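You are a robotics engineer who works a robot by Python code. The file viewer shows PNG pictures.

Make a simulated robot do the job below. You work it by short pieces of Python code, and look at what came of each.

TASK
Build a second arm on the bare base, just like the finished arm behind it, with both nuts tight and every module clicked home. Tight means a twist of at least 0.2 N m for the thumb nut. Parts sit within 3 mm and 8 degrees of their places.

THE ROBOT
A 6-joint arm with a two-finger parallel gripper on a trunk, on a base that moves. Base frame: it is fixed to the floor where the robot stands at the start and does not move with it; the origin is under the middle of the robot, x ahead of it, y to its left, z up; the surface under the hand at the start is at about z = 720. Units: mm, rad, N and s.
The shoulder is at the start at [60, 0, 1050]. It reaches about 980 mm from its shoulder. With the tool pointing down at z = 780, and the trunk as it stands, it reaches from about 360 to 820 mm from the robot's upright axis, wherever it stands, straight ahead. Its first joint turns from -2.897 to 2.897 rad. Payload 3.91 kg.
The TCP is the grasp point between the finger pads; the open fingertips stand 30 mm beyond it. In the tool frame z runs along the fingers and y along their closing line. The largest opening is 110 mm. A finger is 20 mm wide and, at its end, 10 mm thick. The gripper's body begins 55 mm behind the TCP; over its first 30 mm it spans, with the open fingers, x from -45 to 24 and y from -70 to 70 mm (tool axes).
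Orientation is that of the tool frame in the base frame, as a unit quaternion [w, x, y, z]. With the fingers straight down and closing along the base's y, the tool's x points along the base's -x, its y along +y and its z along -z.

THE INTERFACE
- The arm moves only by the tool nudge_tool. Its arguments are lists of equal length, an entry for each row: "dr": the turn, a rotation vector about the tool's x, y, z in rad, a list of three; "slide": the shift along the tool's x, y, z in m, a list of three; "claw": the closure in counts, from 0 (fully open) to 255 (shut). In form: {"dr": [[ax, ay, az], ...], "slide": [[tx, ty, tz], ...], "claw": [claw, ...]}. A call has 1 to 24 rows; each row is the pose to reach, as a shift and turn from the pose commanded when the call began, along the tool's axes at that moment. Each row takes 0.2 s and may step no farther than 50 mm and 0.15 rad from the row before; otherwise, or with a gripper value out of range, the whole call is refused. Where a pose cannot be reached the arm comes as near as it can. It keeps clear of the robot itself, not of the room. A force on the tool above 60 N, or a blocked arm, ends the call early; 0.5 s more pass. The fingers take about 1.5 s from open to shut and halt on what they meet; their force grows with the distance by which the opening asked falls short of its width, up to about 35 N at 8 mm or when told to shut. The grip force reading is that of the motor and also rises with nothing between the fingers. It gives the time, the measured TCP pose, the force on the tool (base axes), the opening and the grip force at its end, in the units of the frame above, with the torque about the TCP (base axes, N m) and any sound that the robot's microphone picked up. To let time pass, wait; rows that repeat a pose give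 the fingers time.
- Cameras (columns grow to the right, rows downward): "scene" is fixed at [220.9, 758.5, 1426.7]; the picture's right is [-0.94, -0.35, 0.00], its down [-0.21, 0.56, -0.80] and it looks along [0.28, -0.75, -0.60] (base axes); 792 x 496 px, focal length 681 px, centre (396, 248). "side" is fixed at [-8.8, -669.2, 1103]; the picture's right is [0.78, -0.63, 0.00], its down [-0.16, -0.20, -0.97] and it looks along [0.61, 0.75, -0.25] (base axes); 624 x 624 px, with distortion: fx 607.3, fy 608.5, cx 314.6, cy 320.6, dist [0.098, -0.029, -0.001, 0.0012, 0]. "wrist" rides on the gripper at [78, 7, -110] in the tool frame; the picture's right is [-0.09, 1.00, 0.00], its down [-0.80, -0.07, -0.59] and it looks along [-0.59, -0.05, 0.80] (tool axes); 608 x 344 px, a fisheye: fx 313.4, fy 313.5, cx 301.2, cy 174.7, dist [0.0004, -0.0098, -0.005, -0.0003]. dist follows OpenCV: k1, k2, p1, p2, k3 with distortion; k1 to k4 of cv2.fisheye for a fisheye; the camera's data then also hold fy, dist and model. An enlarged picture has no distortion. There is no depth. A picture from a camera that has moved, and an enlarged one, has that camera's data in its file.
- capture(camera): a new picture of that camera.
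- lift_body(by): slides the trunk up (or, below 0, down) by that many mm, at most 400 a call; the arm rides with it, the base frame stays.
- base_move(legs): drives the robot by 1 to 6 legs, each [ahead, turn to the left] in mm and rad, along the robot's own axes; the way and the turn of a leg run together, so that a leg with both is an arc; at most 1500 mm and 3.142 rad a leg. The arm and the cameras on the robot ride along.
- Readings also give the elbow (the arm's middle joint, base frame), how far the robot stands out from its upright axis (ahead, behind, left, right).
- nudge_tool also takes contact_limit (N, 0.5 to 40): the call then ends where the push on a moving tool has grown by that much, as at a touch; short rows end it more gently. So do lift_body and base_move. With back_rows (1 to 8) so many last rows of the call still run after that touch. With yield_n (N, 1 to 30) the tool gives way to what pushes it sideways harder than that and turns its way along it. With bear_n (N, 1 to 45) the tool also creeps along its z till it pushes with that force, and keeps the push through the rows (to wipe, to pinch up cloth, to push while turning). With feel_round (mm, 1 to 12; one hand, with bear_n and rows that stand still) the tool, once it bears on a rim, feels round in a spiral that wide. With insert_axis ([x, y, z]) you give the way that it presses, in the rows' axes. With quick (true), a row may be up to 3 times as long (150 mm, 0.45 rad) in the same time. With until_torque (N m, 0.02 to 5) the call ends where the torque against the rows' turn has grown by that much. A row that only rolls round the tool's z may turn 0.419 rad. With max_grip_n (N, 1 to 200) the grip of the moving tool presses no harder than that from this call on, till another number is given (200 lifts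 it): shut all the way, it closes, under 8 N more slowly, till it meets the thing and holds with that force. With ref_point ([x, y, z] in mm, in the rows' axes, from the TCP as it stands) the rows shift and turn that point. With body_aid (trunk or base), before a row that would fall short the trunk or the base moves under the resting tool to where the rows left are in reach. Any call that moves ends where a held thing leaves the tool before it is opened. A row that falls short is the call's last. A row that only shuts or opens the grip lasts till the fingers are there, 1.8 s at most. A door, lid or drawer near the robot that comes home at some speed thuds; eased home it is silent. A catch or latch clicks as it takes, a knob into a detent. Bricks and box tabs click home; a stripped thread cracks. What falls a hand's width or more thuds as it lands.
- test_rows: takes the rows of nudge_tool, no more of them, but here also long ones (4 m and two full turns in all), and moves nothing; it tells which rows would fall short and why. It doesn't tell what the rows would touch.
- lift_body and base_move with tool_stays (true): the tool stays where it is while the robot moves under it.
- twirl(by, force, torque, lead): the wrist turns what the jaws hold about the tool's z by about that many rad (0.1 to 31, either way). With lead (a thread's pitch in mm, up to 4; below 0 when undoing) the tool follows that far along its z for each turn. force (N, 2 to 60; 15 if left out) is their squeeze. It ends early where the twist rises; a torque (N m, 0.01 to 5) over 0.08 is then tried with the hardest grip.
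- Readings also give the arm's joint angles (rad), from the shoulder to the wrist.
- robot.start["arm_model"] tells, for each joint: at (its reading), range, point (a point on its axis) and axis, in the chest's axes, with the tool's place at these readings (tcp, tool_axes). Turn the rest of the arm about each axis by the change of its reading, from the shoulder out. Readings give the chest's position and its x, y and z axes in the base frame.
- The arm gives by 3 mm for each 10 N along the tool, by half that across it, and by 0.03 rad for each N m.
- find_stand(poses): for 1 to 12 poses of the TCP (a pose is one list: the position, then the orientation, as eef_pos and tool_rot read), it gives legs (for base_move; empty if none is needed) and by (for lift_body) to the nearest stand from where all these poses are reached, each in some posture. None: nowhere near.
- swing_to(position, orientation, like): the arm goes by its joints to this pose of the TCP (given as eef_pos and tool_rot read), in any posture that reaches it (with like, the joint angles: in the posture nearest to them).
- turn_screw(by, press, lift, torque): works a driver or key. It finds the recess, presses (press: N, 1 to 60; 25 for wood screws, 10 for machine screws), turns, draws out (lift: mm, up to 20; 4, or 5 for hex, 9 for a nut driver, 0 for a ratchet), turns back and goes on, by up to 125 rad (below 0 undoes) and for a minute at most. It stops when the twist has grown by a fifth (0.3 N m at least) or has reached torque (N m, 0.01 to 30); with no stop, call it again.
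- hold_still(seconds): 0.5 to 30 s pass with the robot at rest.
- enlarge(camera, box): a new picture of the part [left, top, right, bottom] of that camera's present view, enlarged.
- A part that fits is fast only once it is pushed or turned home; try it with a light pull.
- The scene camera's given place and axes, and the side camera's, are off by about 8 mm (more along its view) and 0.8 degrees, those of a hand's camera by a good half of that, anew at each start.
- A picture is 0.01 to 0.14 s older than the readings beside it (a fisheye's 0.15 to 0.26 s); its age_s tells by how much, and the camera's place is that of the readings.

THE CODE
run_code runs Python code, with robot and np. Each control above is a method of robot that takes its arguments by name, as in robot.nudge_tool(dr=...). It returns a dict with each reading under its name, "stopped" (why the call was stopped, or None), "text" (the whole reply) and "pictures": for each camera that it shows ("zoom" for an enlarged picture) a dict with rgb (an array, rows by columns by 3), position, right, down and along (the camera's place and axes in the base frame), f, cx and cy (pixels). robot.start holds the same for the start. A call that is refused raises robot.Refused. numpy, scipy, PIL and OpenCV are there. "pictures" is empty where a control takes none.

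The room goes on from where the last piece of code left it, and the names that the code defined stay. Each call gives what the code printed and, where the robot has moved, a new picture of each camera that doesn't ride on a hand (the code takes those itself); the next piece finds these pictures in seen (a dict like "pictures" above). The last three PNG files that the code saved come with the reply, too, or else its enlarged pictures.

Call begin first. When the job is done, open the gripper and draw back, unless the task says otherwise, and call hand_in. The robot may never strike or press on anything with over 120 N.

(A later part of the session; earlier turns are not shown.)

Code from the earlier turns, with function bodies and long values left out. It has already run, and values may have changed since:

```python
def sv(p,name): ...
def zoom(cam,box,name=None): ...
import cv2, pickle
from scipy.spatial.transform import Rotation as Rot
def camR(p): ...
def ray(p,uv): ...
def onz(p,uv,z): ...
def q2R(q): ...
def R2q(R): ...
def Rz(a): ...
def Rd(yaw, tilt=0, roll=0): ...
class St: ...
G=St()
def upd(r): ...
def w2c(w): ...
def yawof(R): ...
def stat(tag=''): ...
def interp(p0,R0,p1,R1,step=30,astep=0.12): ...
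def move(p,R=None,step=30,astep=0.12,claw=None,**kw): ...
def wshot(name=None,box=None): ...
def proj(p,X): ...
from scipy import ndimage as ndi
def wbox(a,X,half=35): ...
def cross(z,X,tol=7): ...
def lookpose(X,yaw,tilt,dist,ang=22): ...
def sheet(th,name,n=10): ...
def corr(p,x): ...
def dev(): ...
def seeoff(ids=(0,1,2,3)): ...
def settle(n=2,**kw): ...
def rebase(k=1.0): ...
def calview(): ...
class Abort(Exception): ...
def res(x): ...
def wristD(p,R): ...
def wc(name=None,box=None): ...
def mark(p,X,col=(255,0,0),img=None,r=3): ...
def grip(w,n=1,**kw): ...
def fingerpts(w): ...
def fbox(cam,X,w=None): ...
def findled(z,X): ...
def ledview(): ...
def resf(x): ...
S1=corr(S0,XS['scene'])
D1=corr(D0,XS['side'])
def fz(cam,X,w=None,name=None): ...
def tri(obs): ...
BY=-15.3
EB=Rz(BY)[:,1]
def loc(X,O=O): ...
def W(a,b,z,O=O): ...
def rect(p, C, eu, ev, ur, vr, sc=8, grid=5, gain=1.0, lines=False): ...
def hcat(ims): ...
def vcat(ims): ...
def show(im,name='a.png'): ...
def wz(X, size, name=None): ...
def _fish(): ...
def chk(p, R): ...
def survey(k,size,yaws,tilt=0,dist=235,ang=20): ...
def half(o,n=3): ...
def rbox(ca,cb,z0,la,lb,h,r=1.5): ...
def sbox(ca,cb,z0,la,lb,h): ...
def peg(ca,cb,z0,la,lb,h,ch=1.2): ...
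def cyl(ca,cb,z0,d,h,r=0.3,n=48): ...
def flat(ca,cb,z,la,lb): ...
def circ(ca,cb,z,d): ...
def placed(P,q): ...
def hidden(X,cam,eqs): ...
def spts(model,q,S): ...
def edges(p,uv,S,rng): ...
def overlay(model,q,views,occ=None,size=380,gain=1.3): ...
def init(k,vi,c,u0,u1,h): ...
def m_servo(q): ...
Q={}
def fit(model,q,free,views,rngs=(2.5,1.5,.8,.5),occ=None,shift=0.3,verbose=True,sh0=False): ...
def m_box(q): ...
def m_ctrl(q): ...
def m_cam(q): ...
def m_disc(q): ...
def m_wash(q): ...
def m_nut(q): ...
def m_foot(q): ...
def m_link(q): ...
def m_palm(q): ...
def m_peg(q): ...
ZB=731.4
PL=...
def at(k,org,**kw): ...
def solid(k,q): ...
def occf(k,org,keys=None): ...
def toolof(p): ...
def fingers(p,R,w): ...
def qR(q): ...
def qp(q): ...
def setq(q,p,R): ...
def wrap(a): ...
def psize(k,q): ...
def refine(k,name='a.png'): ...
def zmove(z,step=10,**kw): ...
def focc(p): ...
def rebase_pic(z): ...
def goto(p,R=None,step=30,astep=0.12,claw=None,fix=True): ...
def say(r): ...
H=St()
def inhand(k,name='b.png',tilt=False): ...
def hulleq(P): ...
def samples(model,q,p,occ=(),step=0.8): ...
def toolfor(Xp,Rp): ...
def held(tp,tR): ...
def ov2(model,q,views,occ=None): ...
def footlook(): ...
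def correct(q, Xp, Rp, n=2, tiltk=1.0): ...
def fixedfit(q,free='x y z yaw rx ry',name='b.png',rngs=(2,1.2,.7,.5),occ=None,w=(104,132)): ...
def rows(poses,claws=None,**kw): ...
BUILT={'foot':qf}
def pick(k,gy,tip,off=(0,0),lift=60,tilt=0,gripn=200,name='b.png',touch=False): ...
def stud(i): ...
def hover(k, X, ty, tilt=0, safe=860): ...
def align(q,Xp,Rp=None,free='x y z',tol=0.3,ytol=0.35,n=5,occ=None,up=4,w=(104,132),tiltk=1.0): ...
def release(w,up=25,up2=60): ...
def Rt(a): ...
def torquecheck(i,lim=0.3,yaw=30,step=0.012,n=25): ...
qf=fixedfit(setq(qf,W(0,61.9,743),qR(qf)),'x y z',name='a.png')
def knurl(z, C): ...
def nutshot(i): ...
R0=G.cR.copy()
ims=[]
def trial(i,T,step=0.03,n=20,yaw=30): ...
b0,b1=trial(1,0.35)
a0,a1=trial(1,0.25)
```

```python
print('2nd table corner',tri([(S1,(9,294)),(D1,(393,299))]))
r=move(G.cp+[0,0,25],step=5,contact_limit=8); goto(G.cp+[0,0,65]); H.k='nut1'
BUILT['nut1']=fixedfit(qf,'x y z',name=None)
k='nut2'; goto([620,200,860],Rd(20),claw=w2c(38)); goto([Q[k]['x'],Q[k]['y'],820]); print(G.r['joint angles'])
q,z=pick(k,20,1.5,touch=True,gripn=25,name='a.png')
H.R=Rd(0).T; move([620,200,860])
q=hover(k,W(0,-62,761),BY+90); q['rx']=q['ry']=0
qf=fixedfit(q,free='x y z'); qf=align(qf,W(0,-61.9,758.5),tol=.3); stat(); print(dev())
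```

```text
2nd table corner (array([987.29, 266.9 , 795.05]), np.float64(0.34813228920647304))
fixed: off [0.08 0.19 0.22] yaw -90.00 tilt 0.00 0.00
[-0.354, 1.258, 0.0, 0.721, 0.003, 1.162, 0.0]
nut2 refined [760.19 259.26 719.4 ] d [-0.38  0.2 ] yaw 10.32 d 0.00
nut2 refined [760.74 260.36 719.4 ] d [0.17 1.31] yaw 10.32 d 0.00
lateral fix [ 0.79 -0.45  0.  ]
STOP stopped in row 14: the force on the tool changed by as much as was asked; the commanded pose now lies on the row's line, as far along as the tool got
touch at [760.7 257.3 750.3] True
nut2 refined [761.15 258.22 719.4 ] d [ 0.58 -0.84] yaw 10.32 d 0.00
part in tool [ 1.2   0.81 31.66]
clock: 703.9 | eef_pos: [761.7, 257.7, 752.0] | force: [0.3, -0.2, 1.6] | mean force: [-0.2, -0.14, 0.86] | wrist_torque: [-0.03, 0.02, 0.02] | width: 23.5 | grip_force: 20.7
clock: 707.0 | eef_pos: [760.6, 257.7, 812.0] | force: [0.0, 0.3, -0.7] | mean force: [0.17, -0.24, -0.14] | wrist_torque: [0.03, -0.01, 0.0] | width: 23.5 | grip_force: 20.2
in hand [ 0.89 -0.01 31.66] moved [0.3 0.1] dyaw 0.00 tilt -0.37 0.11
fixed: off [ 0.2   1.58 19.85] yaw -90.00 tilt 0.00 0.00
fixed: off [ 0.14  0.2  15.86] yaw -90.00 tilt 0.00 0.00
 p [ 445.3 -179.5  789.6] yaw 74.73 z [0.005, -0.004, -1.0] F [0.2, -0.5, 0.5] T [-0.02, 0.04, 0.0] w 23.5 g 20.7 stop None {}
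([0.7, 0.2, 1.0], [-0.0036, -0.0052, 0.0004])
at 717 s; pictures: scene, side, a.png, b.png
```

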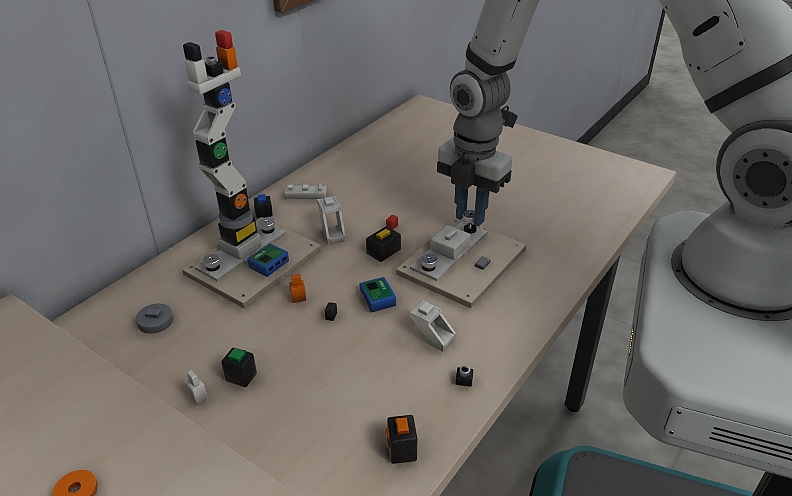

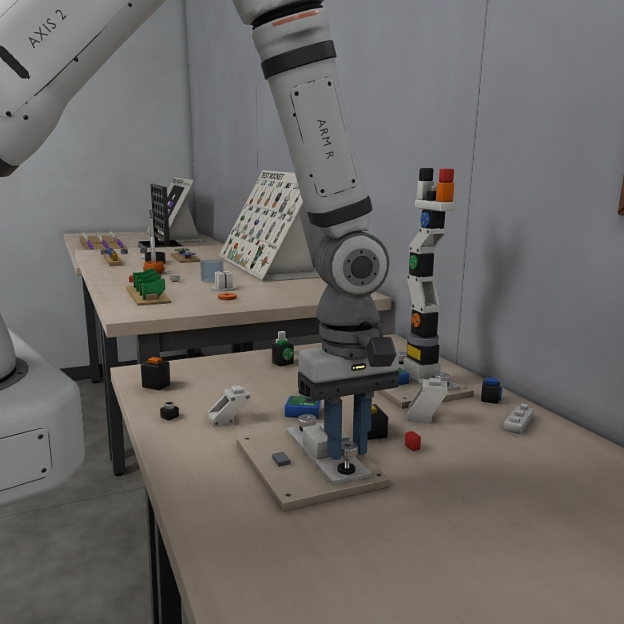

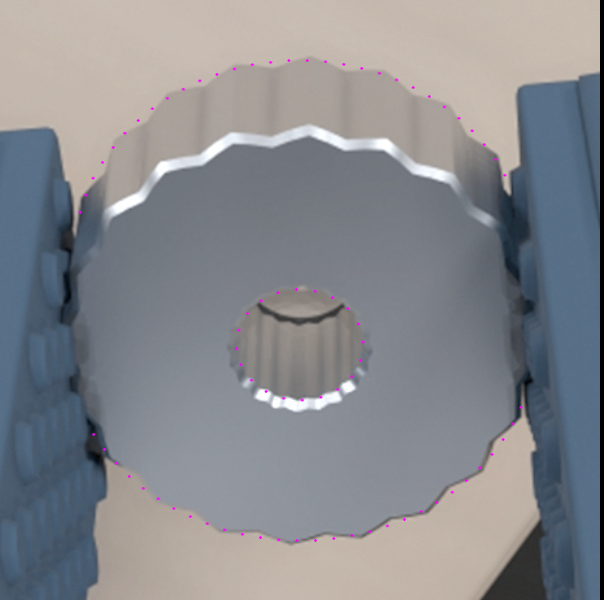

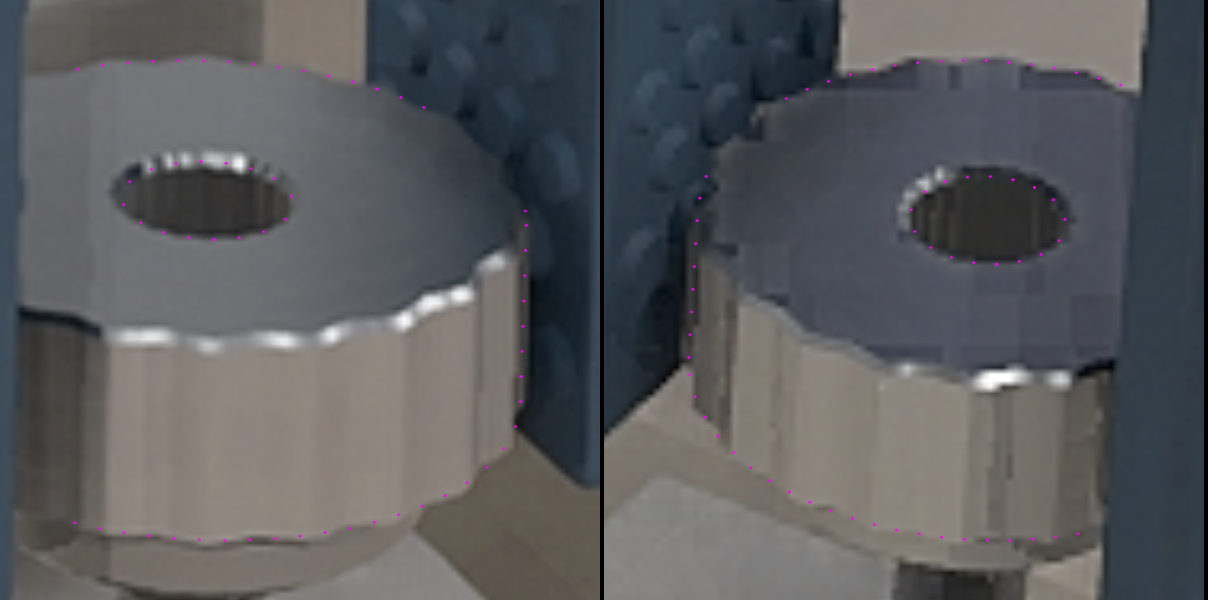

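```python
z0=G.p[2]; r=move(G.cp+[0,0,-15],step=0.7,contact_limit=4); print(G.p[2]-z0); say(settle(3))
qf=fixedfit(setq(qf,qp(qf)+[0,0,G.p[2]-z0],qR(qf)),'x y z',name=None); print(qf['z'],G.r["joints allow a turn about the tool's z of"])
if qf['z']<748:
    o=np.array([0.7,0,0]); C=G.cp+G.cR@o
    P=[(C-G.cR@Rt(0.17*i)@o,G.cR@Rt(0.17*i)) for i in range(1,23)]
    r=rows(P,bear_n=4,until_torque=0.15); say(r)
    qf=fixedfit(setq(qf,qp(qf)+[0,0,-.6],qR(qf)),'x y z',name='a.png'); print(qf['z'])
```

```text
STOP stopped in row 18: the force on the tool changed by as much as was asked; the commanded pose now lies on the row's line, as far along as the tool got
-11.700000000000045
clock: 722.2 | eef_pos: [444.5, -179.5, 777.9] | force: [-1.0, 0.6, -0.5] | mean force: [-0.27, 0.07, 0.73] | wrist_torque: [-0.02, 0.02, -0.04] | width: 23.5 | grip_force: 20.7
fixed: off [0.11 0.35 4.25] yaw -90.00 tilt 0.00 0.00
746.9492387439751 [4.712, -1.222]
clock: 727.1 | eef_pos: [443.1, -180.7, 777.1] | force: [0.2, 0.7, 2.4] | wrist_torque: [0.03, 0.02, 0.01] | width: 23.5 | grip_force: 21.0
fixed: off [0.13 0.45 3.52] yaw -90.00 tilt 0.00 0.00
746.2165736172764
at 727 s; pictures: scene, side, a.png
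```

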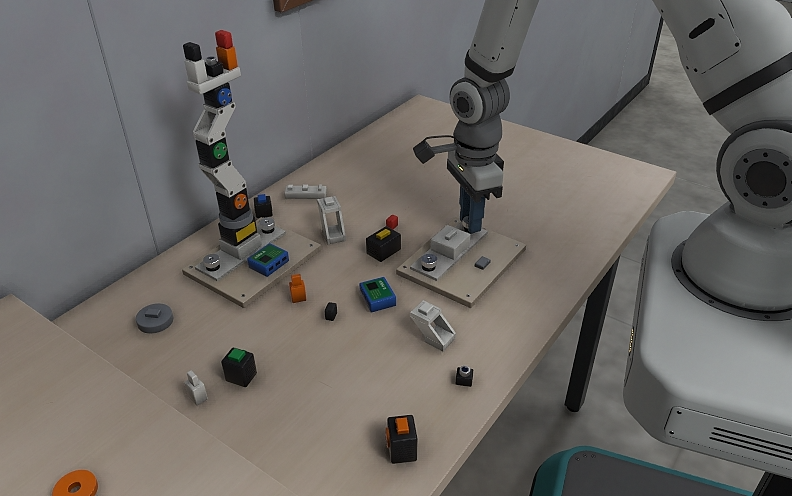

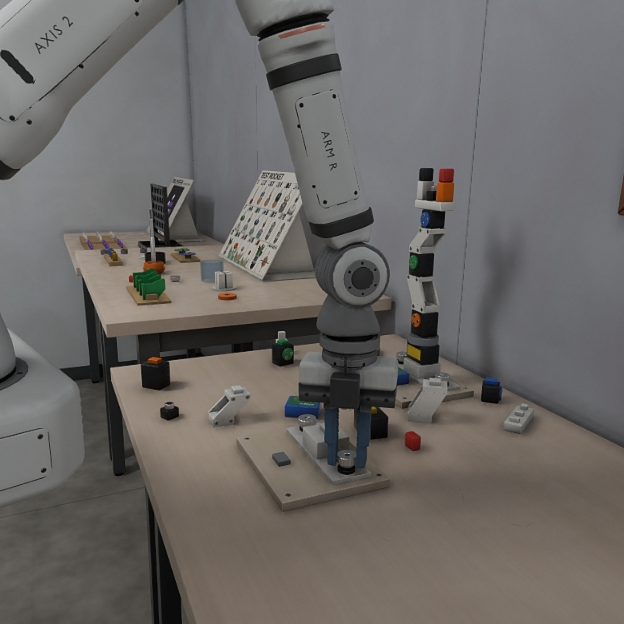

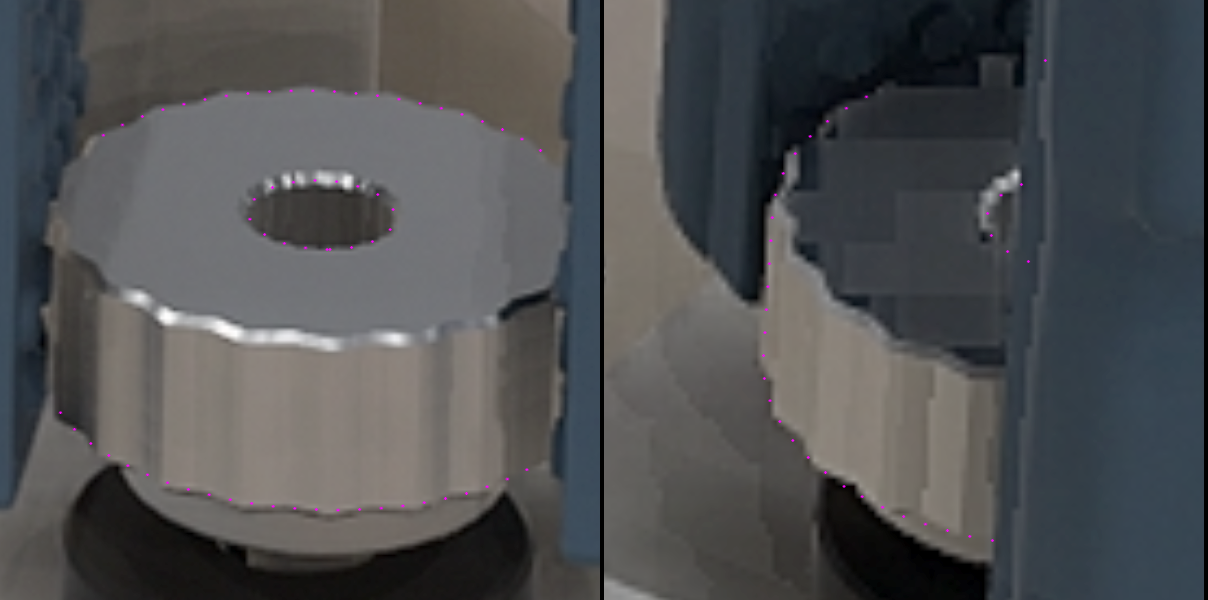

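```python
r=rows([(G.cp,G.cR)],[w2c(33)],max_grip_n=200); settle(); rebase()
c=np.array([stud(2)[0],stud(2)[1],776.5]); goto(c,Rd(-60),astep=.14); goto(c,Rd(30),astep=.14)
def centre_on_nut(i,zn):
    for _ in range(2):
        q=setq(Q['nut1'],np.r_[stud(i)[:2],zn],np.eye(3)); z=wz(qp(q)+[0,0,6],45); q=fit(m_nut,q,['x','y'],[z],rngs=(2,1.2,.7,.5),occ=focc,shift=.002,verbose=False); tp,tR=toolof(z); d=tR.T@(qp(q)-tp); print('nut in tool',d)
        if np.hypot(d[0],d[1])<.5: break
        move(G.cp+0.8*G.cR@[d[0],d[1],0]); settle()
centre_on_nut(2,746.2)
for j in range(3):
    r=upd(robot.twirl(by=22 if j==0 else 8,force=15 if j==0 else 20,torque=0.32,lead=1.0)); rebase(); say(r); G.claw=w2c(r['width'])
    if r['stopped']: break
qf=fixedfit(setq(qf,W(0,-61.9,743),qR(qf)),'x y z',name='a.png'); print(qf['z'])
```

```text
nut in tool [ 1.06 -1.37 31.81]
nut in tool [-1.2  -0.12 33.28]
clock: 797.3 | eef_pos: [444.0, -180.5, 773.3] | force: [-0.3, -0.3, 0.0] | mean force: [-0.08, 0.03, -0.08] | wrist_torque: [0.0, 0.01, -0.04] | width: 38.0 | grip_force: 0.1 | fingers rolled: 19.373 | strokes: 7
clock: 833.0 | eef_pos: [445.3, -180.5, 773.6] | force: [0.4, 0.3, 0.3] | mean force: [-0.27, 0.3, 0.17] | wrist_torque: [0.0, -0.02, 0.0] | width: 37.6 | grip_force: 0.1 | fingers rolled: 3.63 | strokes: 4 | stopped: it turns too hard, or the strokes slip, at about 0.29 N m
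fixed: off [0.15 0.25 0.12] yaw -90.00 tilt 0.00 0.00
742.8168056493823
at 833 s; pictures: scene, side, a.png
```

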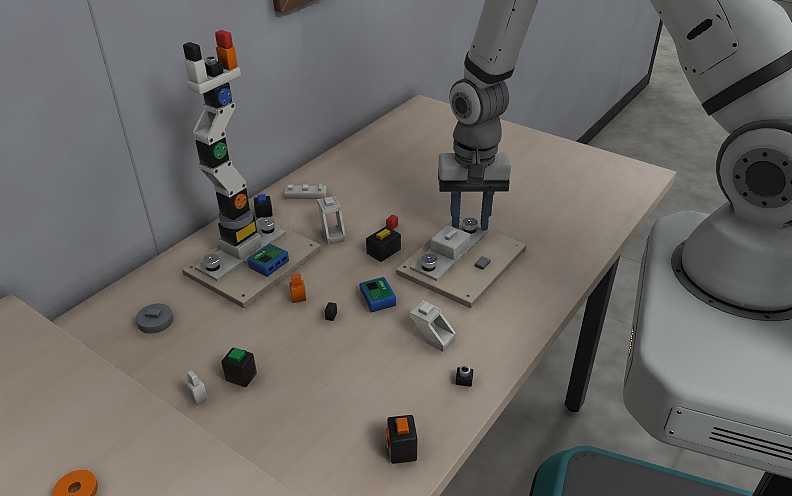

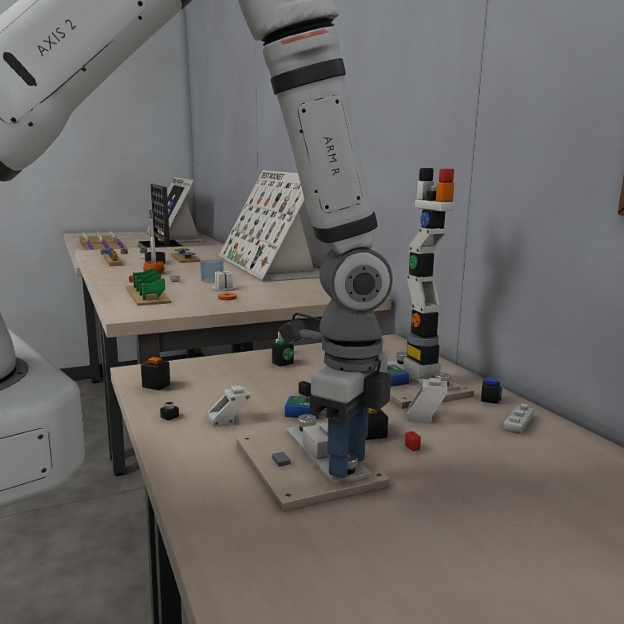

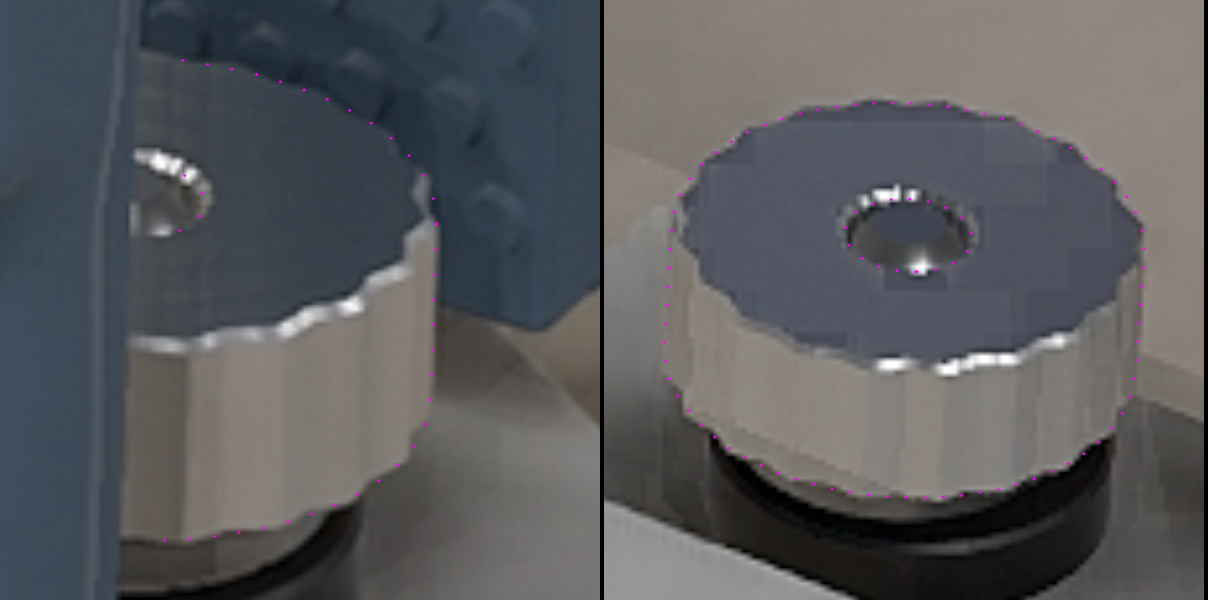

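```python
goto(G.cp+[0,0,-0.8],Rd(30),astep=.14); centre_on_nut(2,742.9)
trial(2,0.25); trial(2,0.38); trial(2,0.38); a0,a1=trial(2,0.25); show(a1['rgb'])
```

```text
nut in tool [ 0.45  0.89 28.54]
nut in tool [-0.82 -0.26 29.3 ]
turned 8.7 [0.02, -0.06, -0.08] stopped in row 6: the torque grew by the amount asked; the commanded pose is now the measured one
knurl 6.2 -> 5.2
turned 33.8 [0.08, 0.04, 0.25] None
knurl 5.6 -> -2.9
turned 34.0 [0.04, 0.01, 0.18] None
knurl -3.0 -> 6.6
turned 10.9 [0.03, -0.01, -0.06] stopped in row 8: the torque grew by the amount asked; the commanded pose is now the measured one
knurl 6.6 -> 3.9
at 881 s; pictures: scene, side, a.png
```

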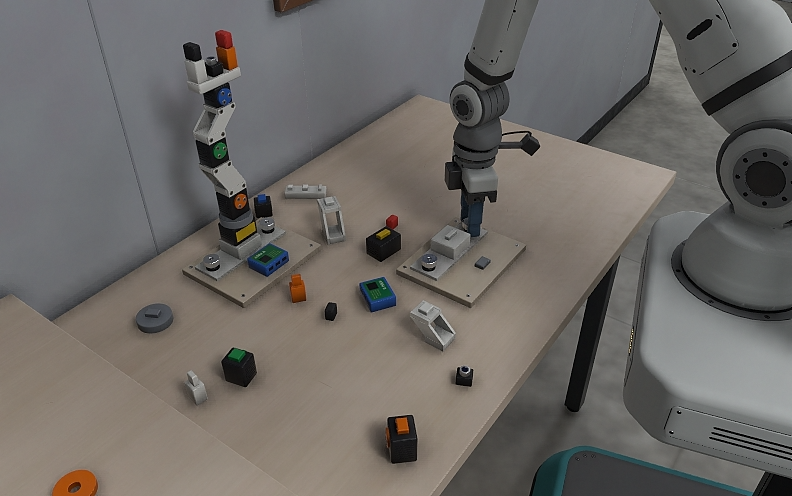

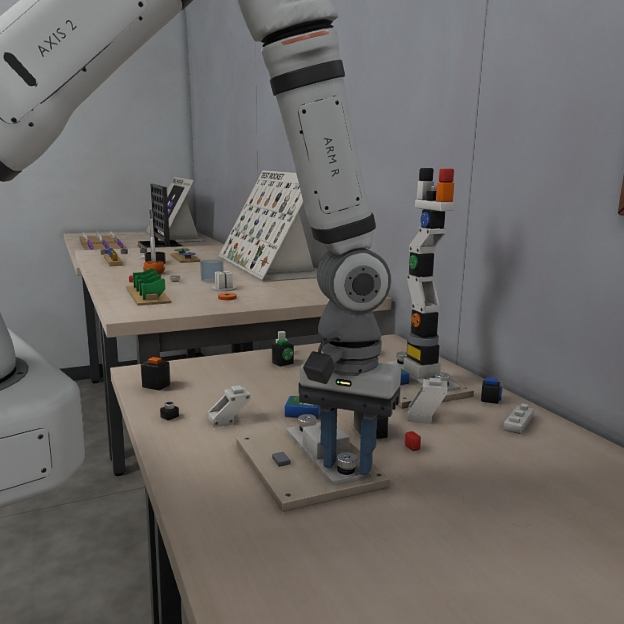

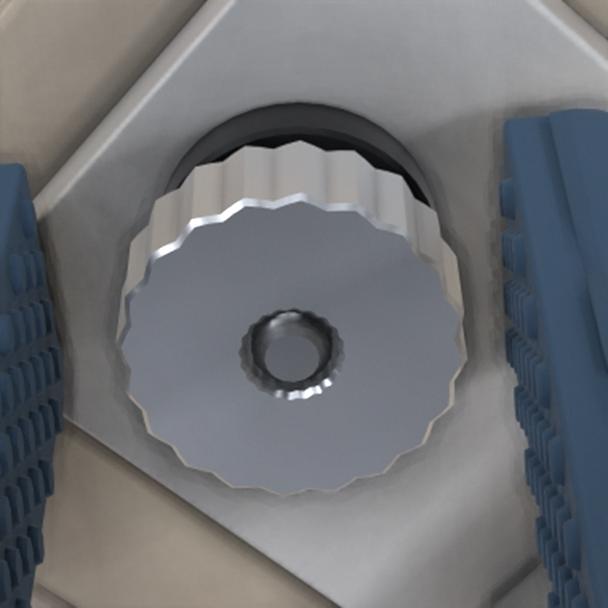

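```python
r=move(G.cp+[0,0,25],step=5,contact_limit=8); goto(G.cp+[0,0,65]); H.k='nut2'
BUILT['nut2']=fixedfit(qf,'x y z',name=None)
H.k='foot'; BUILT['foot']=fixedfit(BUILT['foot'],w=(130,140),free='x y z yaw',name=None,occ=[P for k in('nut1','nut2','wash1','wash2') for P in solid(k,BUILT[k])])
k='ctrl'; gy=Q[k]['yaw']; goto([520,-20,860],Rd(-50),claw=w2c(66)); goto([Q[k]['x'],Q[k]['y'],860],Rd(gy)); goto([Q[k]['x'],Q[k]['y'],815])
q,z=pick(k,gy,4,name='a.png',lift=70)
```

```text
fixed: off [0.07 0.3  0.12] yaw -90.00 tilt 0.00 0.00
fixed: off [-0.07 -0.09  0.23] yaw -0.66 tilt 0.10 -0.05
ctrl refined [533.91  19.33 719.4 ] d [-0.23 -2.22] yaw -137.64 d 0.01
ctrl refined [534.06  20.76 719.4 ] d [-0.07 -0.79] yaw -137.58 d 0.07
lateral fix [ 0.59 -0.6   0.  ]
ctrl refined [533.7   20.67 719.4 ] d [-0.43 -0.88] yaw -137.68 d -0.03
part in tool [ 0.17 -0.36 34.07]
clock: 900.5 | eef_pos: [533.9, 19.6, 752.4] | force: [-0.4, 0.7, -0.6] | mean force: [0.05, -0.01, -0.17] | wrist_torque: [-0.01, 0.0, -0.01] | width: 51.0 | grip_force: 34.9
clock: 903.7 | eef_pos: [532.6, 20.0, 823.3] | force: [0.1, 0.1, -1.1] | mean force: [0.11, -0.01, -0.47] | wrist_torque: [0.02, -0.01, -0.02] | width: 51.0 | grip_force: 34.7
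in hand [-0.28  0.05 34.07] moved [-0.3  -0.33] dyaw 0.31 tilt 0.27 -0.14
at 904 s; pictures: scene, side, a.png
```

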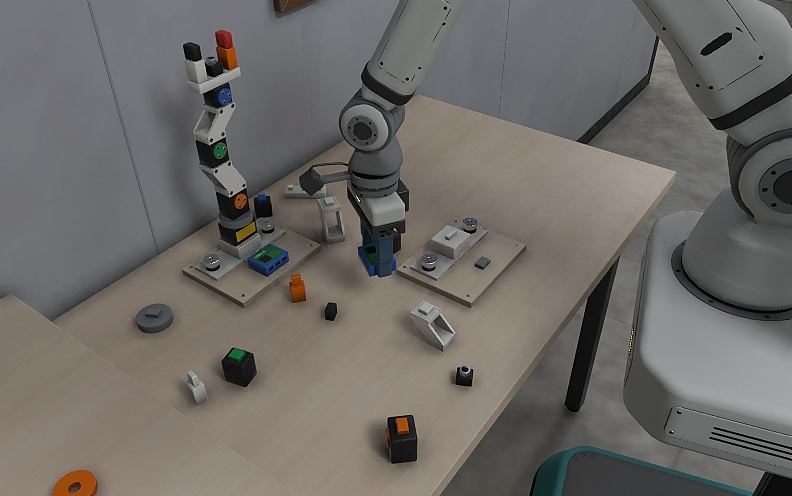

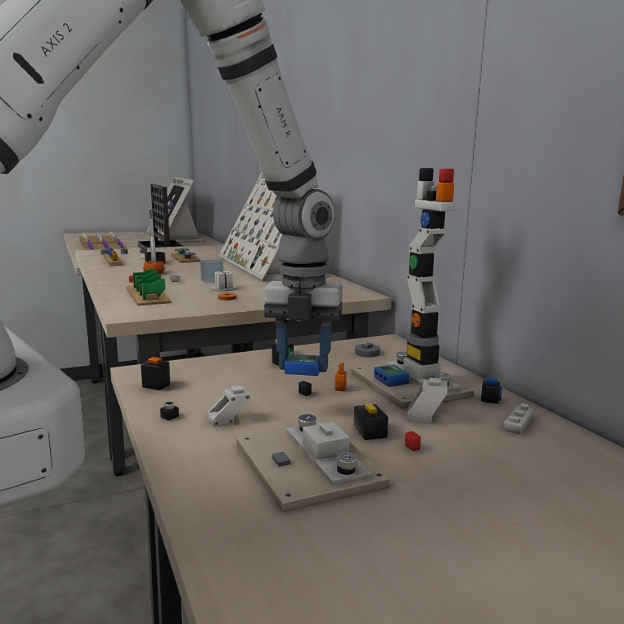

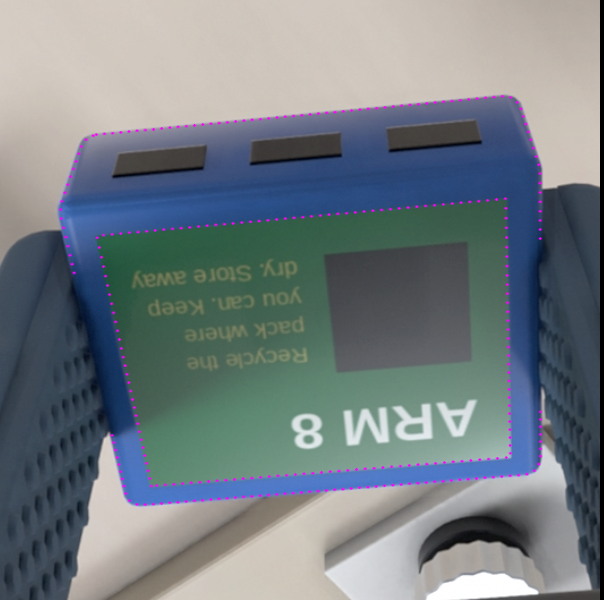

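```python
def hover(k,X,Rp,safe=860,via=None):
    # carry the held part to X with orientation Rp
    p,R=toolfor(X,Rp); zs=max(safe,p[2]+25)
    if G.cp[2]<zs: move([G.cp[0],G.cp[1],zs])
    for v,y in (via or []): goto([v[0],v[1],zs],None if y is None else Rz(y-yawof(G.cR))@G.cR)
    goto([p[0],p[1],zs],R); move(p+[0,0,12],R,step=15); r=move(p,R,step=4,contact_limit=5)
    if r['stopped']: raise Abort(r['text'])
    settle(); return held(p,R)
def built_occ(keys=None): return [P for j in (keys or BUILT) for P in solid(j,BUILT[j])]
def level(R): return Rz(np.degrees(np.arctan2(R[1,0]-R[0,1],R[0,0]+R[1,1])))
H.R=Rd(0).T@level(Rd(0)@H.R)
XT=W(-61.9,-0.1,ZB+10)
q=hover('ctrl',XT,Rz(BY),safe=850,via=[((480,-80),-60)]); stat(); print(G.r['joint angles'])
occ=built_occ(['foot','nut1','nut2'])
qf=fixedfit(q,free='x y z yaw',occ=occ); qf=align(qf,XT-[0,0,1],Rz(BY),free='x y z yaw',occ=occ); stat(); print(dev())
```

```text
p [ 401.2 -102.3  776.2] yaw -15.63 z [-0.001, 0.004, -1.0] F [0.2, 0.9, 0.1] T [-0.04, 0.0, 0.01] w 51.0 g 34.9 stop None {}
[0.293, 0.656, 0.0, 2.363, 0.016, 0.122, -0.035]
fixed: off [-0.3   1.33 11.43] yaw 0.04 tilt 0.00 0.00
fixed: off [-0.32  0.01  9.07] yaw 0.05 tilt 0.00 0.00
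fixed: off [-0.18  0.11  8.79] yaw 0.06 tilt 0.00 0.00
fixed: off [ 0.53 -0.6   8.68] yaw 0.01 tilt 0.00 0.00
fixed: off [0.04 0.52 9.1 ] yaw 0.00 tilt 0.00 0.00
fixed: off [-0.02 -0.77  9.33] yaw 0.05 tilt 0.00 0.00
 p [ 401.3 -105.9  774.7] yaw -15.63 z [-0.001, 0.004, -1.0] F [-0.2, -0.2, 0.0] T [0.01, 0.01, -0.01] w 51.0 g 34.9 stop None {}
([-0.2, -0.9, 1.3], [0.0042, 0.0014, -0.0013])
at 923 s; pictures: scene, side, b.png
```

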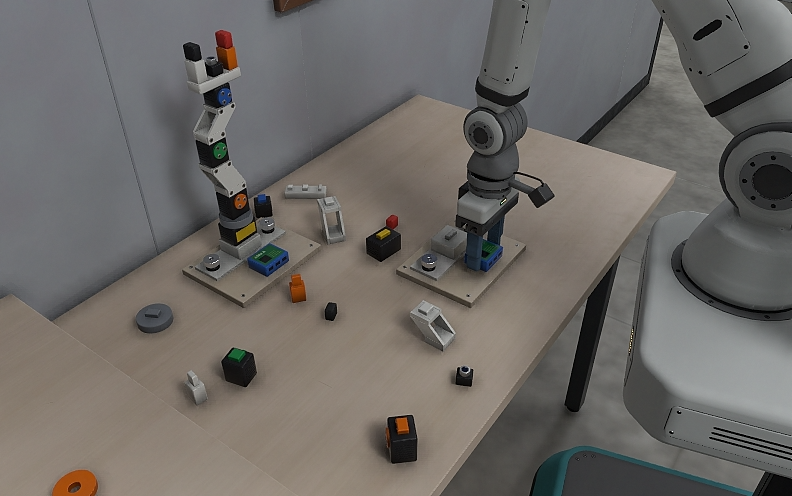

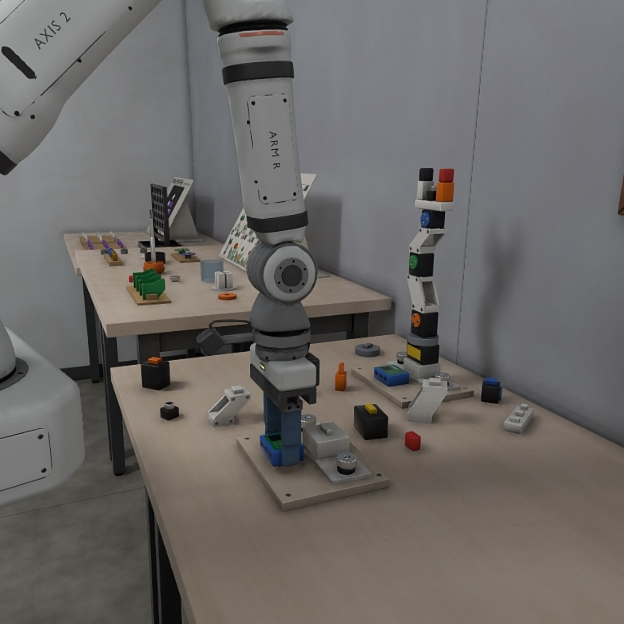

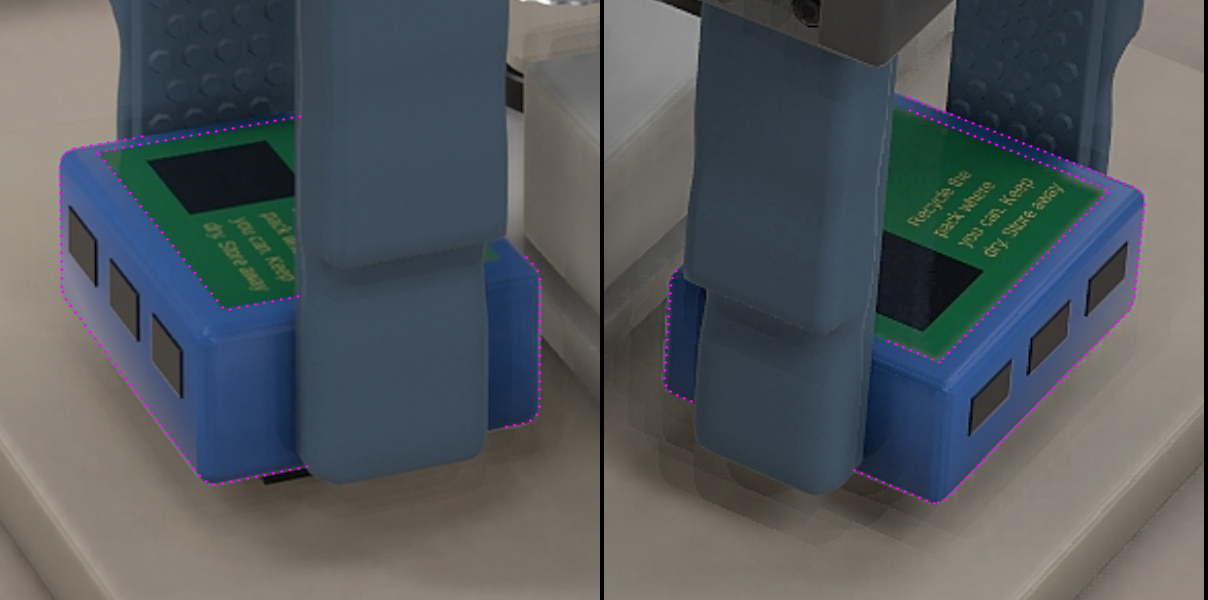

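```python
z0=G.p[2]; r=move(G.cp+0.4*EB+[0,0,-11],step=0.7,contact_limit=5); say(r); print(G.p[2]-z0); say(settle(3))
qf=fixedfit(setq(qf,qp(qf)+[0,0,G.p[2]-z0],qR(qf)),'x y z yaw',occ=occ)
```

```text
STOP stopped in row 16: the force on the tool changed by as much as was asked; the commanded pose now lies on the row's line, as far along as the tool got
clock: 926.5 | eef_pos: [401.9, -104.4, 763.8] | force: [-0.9, -0.6, 0.1] | wrist_torque: [0.01, -0.07, -0.01] | width: 51.0 | grip_force: 35.8 | heard: snap | stopped in row 16: the force on the tool changed by as much as was asked; the commanded pose now lies on the row's line, as far along as the tool got
-10.900000000000091
clock: 927.2 | eef_pos: [401.9, -104.4, 763.8] | force: [-0.6, -0.6, 1.0] | mean force: [-0.99, -0.02, 0.58] | wrist_torque: [0.03, -0.06, 0.01] | width: 51.0 | grip_force: 35.0
fixed: off [-0.03  0.24  0.47] yaw -0.14 tilt 0.00 0.00
at 927 s; pictures: scene, side, b.png
```

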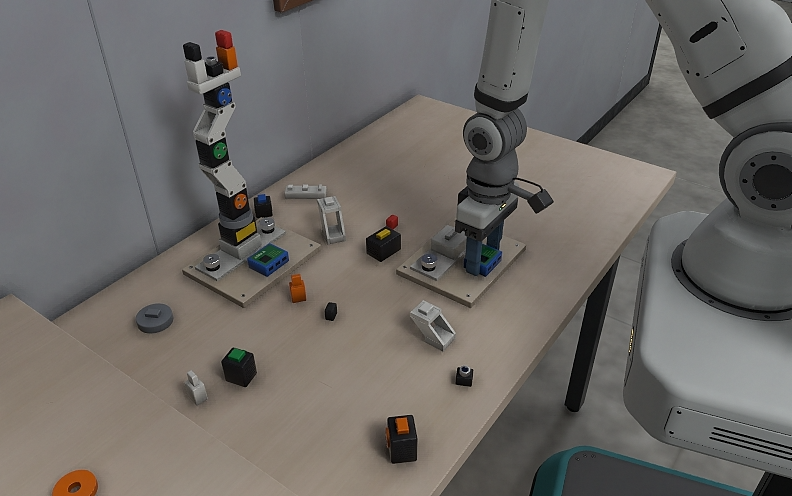

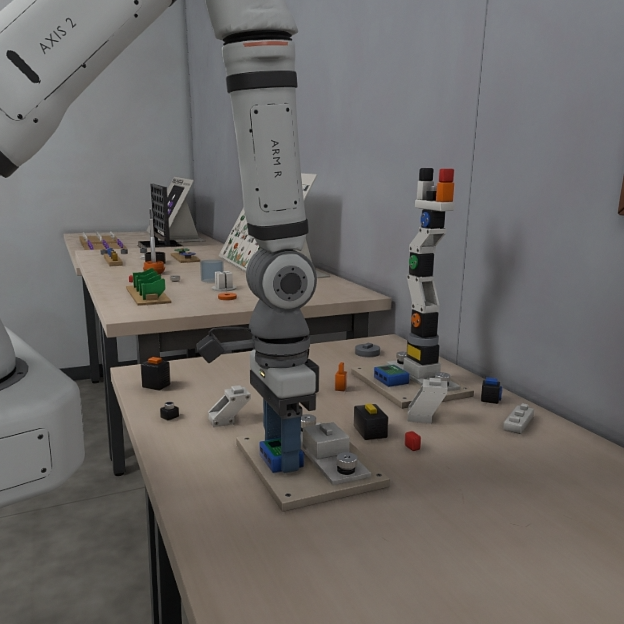

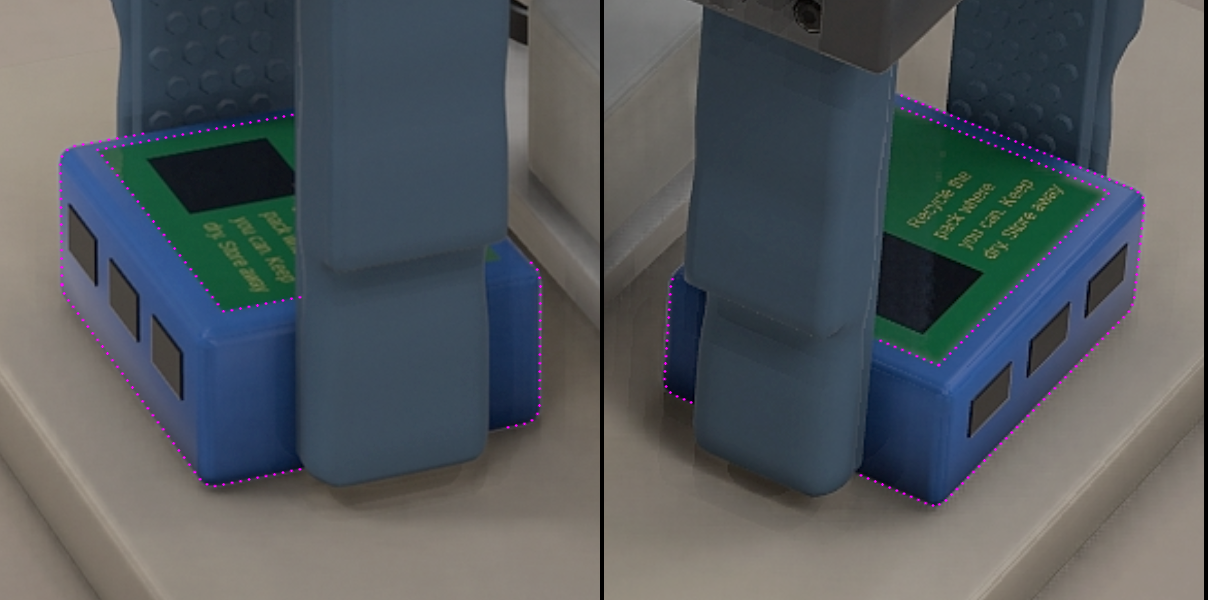

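```python
def heard(r): return [l for l in r['text'].split('\n') if l.startswith('heard')]
r=move(G.cp+[0,0,-5],step=0.6,contact_limit=10); say(r); say(settle(3))
qf=fixedfit(qf,'x y z yaw',occ=occ,name=None)
r=move(G.cp+[0,0,4],step=0.4,contact_limit=3); say(r); say(settle(3))
qf=fixedfit(qf,'x y z yaw',occ=occ)
```

```text
STOP stopped in row 9: the force on the tool changed by as much as was asked; the commanded pose now lies on the row's line, as far along as the tool got
clock: 929.6 | eef_pos: [401.9, -104.4, 763.8] | force: [-0.7, -0.9, 0.2] | wrist_torque: [-0.01, -0.06, -0.02] | width: 51.0 | grip_force: 34.4 | stopped in row 9: the force on the tool changed by as much as was asked; the commanded pose now lies on the row's line, as far along as the tool got
clock: 930.2 | eef_pos: [401.9, -104.4, 763.8] | force: [-1.9, -0.4, 0.9] | mean force: [-0.57, -0.65, 0.4] | wrist_torque: [0.04, -0.09, 0.0] | width: 51.0 | grip_force: 34.5
fixed: off [-0.03  0.21  0.47] yaw -0.15 tilt 0.00 0.00
STOP stopped in row 4: the force on the tool changed by as much as was asked; the commanded pose now lies on the row's line, as far along as the tool got
clock: 931.5 | eef_pos: [401.9, -104.4, 763.8] | force: [-1.8, -0.5, 0.5] | wrist_torque: [0.04, -0.06, -0.04] | width: 51.0 | grip_force: 35.1 | stopped in row 4: the force on the tool changed by as much as was asked; the commanded pose now lies on the row's line, as far along as the tool got
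clock: 932.2 | eef_pos: [401.9, -104.4, 763.8] | force: [-1.0, -0.2, 1.0] | mean force: [-1.11, -0.21, 0.68] | wrist_torque: [0.02, -0.12, 0.02] | width: 51.0 | grip_force: 34.4
fixed: off [-0.03  0.22  0.47] yaw -0.15 tilt 0.00 0.00
at 932 s; pictures: scene, side, b.png
```

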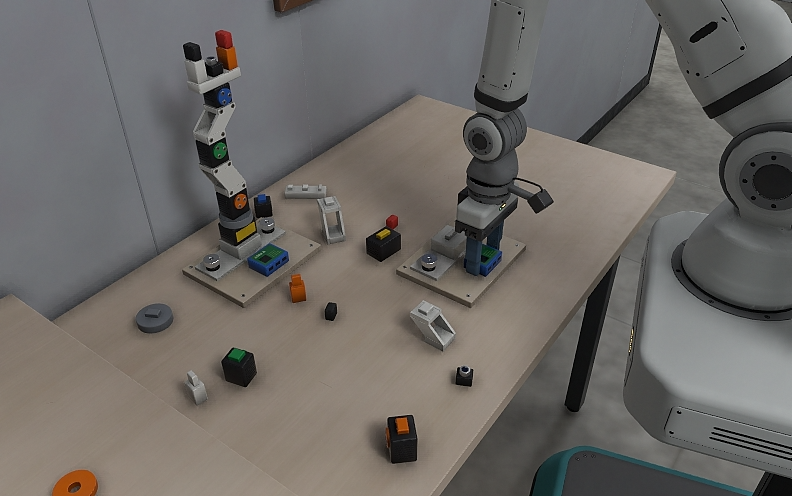

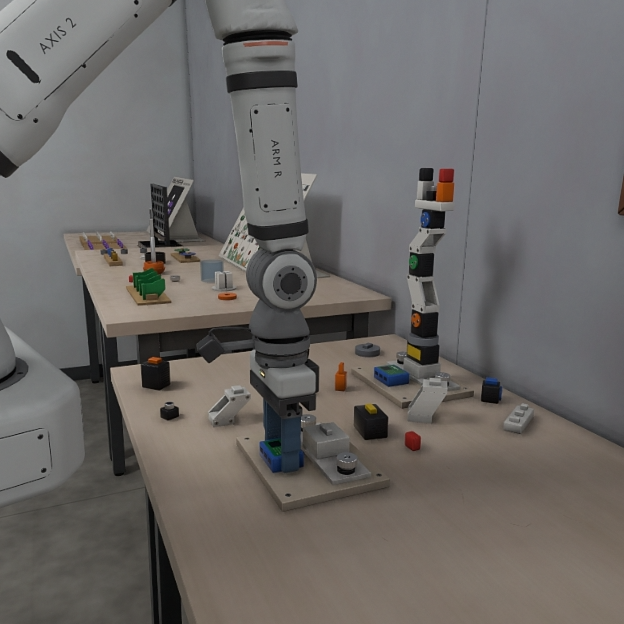

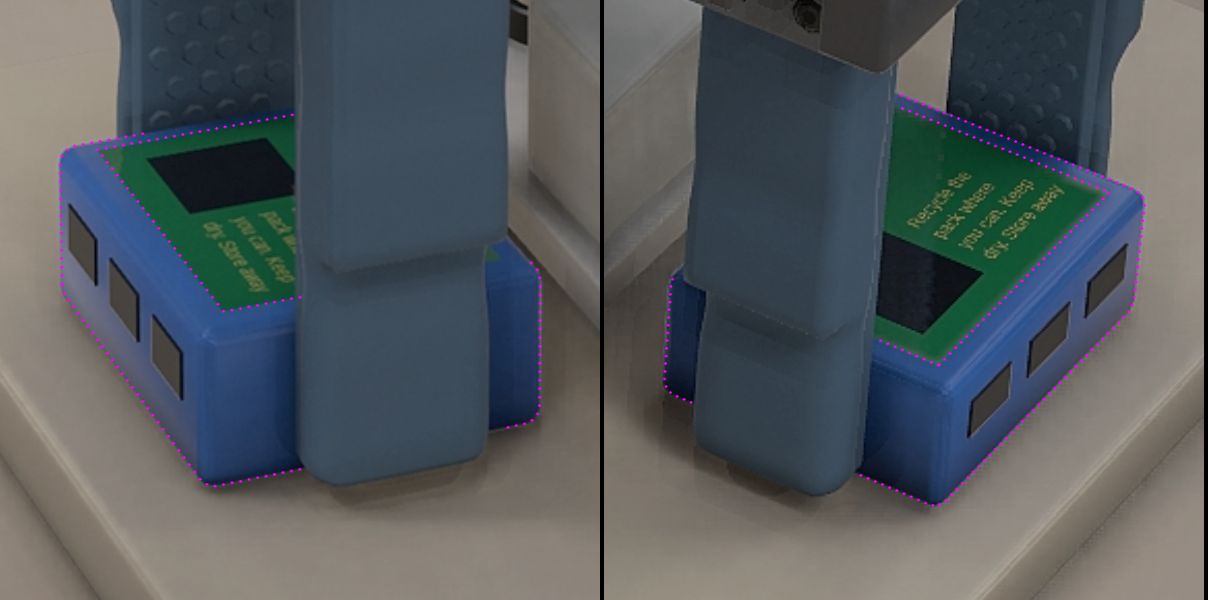

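```python
release(62); BUILT['ctrl']=qf
k='yellow'; gy=wrap(Q[k]['yaw']-90); goto([500,-100,860],Rd(20),claw=w2c(49)); goto([Q[k]['x'],Q[k]['y'],860],Rd(gy)); goto([Q[k]['x'],Q[k]['y'],820])
q,z=pick(k,gy,9,name='a.png',lift=80)
H.R=Rd(0).T@level(Rd(0)@H.R)
```

```text
yellow refined [568.99 -92.71 719.4 ] d [0.78 0.28] yaw 156.68 d -0.25
yellow refined [570.39 -92.22 719.4 ] d [2.17 0.76] yaw 156.73 d -0.20
lateral fix [-0.75  0.28  0.  ]
yellow refined [568.71 -94.56 719.4 ] d [ 0.5  -1.57] yaw 156.76 d -0.17
part in tool [ 0.75 -0.19 38.16]
clock: 949.3 | eef_pos: [568.6, -94.0, 757.5] | force: [-0.7, 0.5, 0.9] | mean force: [-0.28, 0.0, 0.49] | wrist_torque: [-0.02, 0.03, -0.01] | width: 35.8 | grip_force: 34.4
clock: 952.7 | eef_pos: [568.9, -93.2, 836.6] | force: [-0.6, 1.1, -0.7] | mean force: [0.11, 0.37, -0.66] | wrist_torque: [-0.02, 0.01, 0.01] | width: 35.8 | grip_force: 34.6
in hand [ 0.66  0.24 38.16] moved [-0.19  0.18] dyaw -0.03 tilt -0.38 -0.21
at 953 s; pictures: scene, side, a.png
```

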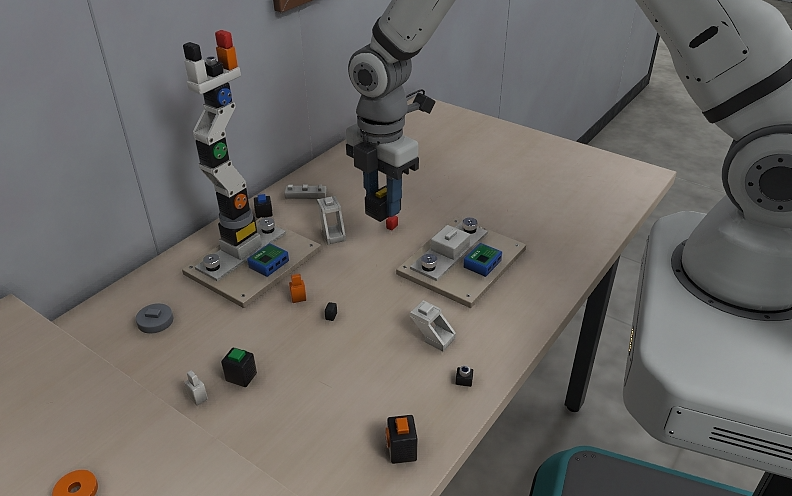

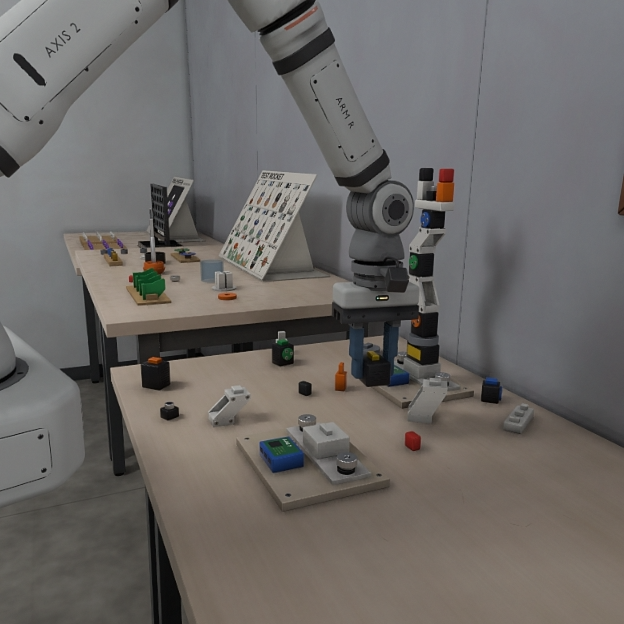

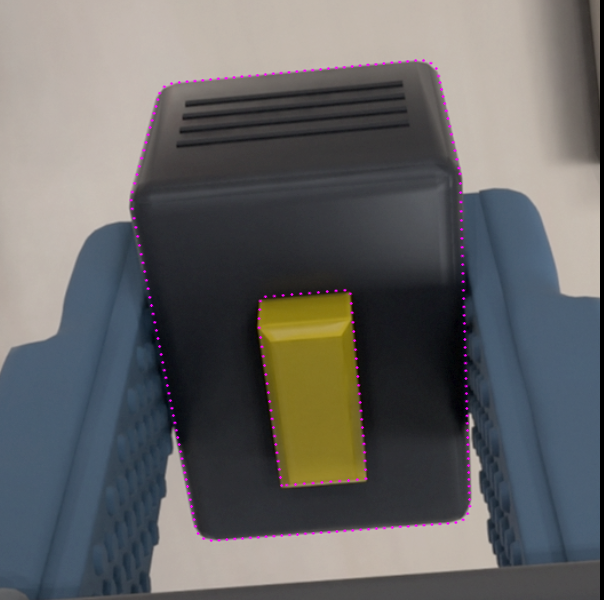

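```python
TY=BY-0.6; TO=qp(BUILT['foot']).copy(); TO[2]=ZB
def home(k): return TO+Rz(TY)@np.array(PL[k],float)
def align(q,Xp,Rp=None,free='x y z yaw',tol=0.45,ytol=0.6,n=5,occ=None,up=4,w=(104,132)):
    for i in range(n):
        e=np.array(Xp)-qp(q); R1=qR(q) if Rp is None else Rp; rv=Rot.from_matrix(R1@qR(q).T).as_rotvec()
        if np.hypot(*e[:2])<tol and abs(np.degrees(rv[2]))<ytol and abs(e[2])<2: break
        g=0.9 if i==0 else 0.55; e[:2]*=g; dR=Rot.from_rotvec(rv*g).as_matrix()
        o=G.cR@H.p; p=G.cp+o+e-dR@o; R=dR@G.cR
        r=rows([(p+[0,0,up],R),(p+[0,0,up],R),(p+[0,0,up/2],R),(p,R),(p,R),(p,R)])
        if r['stopped']: raise Abort(r['text'])
        settle(2); q=fixedfit(setq(q,qp(q)+e,dR@qR(q)),free,rngs=(1.5,1,.6,.5),occ=occ,w=w)
    return q
def near_occ(k,rad=75): return built_occ([j for j in BUILT if j!=k and np.linalg.norm(np.array(PL[j])-PL[k])<rad])
XT=home(k); occ=near_occ(k)
q=hover(k,XT+[0,0,12],Rz(TY),safe=860,via=[((500,-110),-20)]); stat(); print(G.r['joint angles'])
qf=fixedfit(q,free='x y z yaw',occ=occ); qf=align(qf,XT+[0,0,10],Rz(TY),occ=occ); stat(); print(dev())
```

```text
p [ 461.  -122.4  811.6] yaw -105.85 z [-0.0, 0.007, -1.0] F [0.3, 0.3, -0.7] T [0.01, 0.01, -0.02] w 35.8 g 35.4 stop None {}
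[0.298, 0.616, 0.0, 2.194, 0.017, 0.333, 1.531]
fixed: off [-0.28 -1.39 12.77] yaw -1.18 tilt 0.00 0.00
fixed: off [ 0.45  0.31 10.03] yaw -0.66 tilt 0.00 0.00
fixed: off [ 0.12 -0.18  9.75] yaw -0.78 tilt 0.00 0.00
 p [ 461.2 -120.6  809.6] yaw -105.37 z [0.001, 0.006, -1.0] F [0.4, 0.0, -1.8] T [0.01, -0.01, -0.01] w 35.8 g 35.4 stop None {}
([0.2, -1.5, 0.8], [0.0056, -0.0007, -0.0025])
at 967 s; pictures: scene, side, b.png
```

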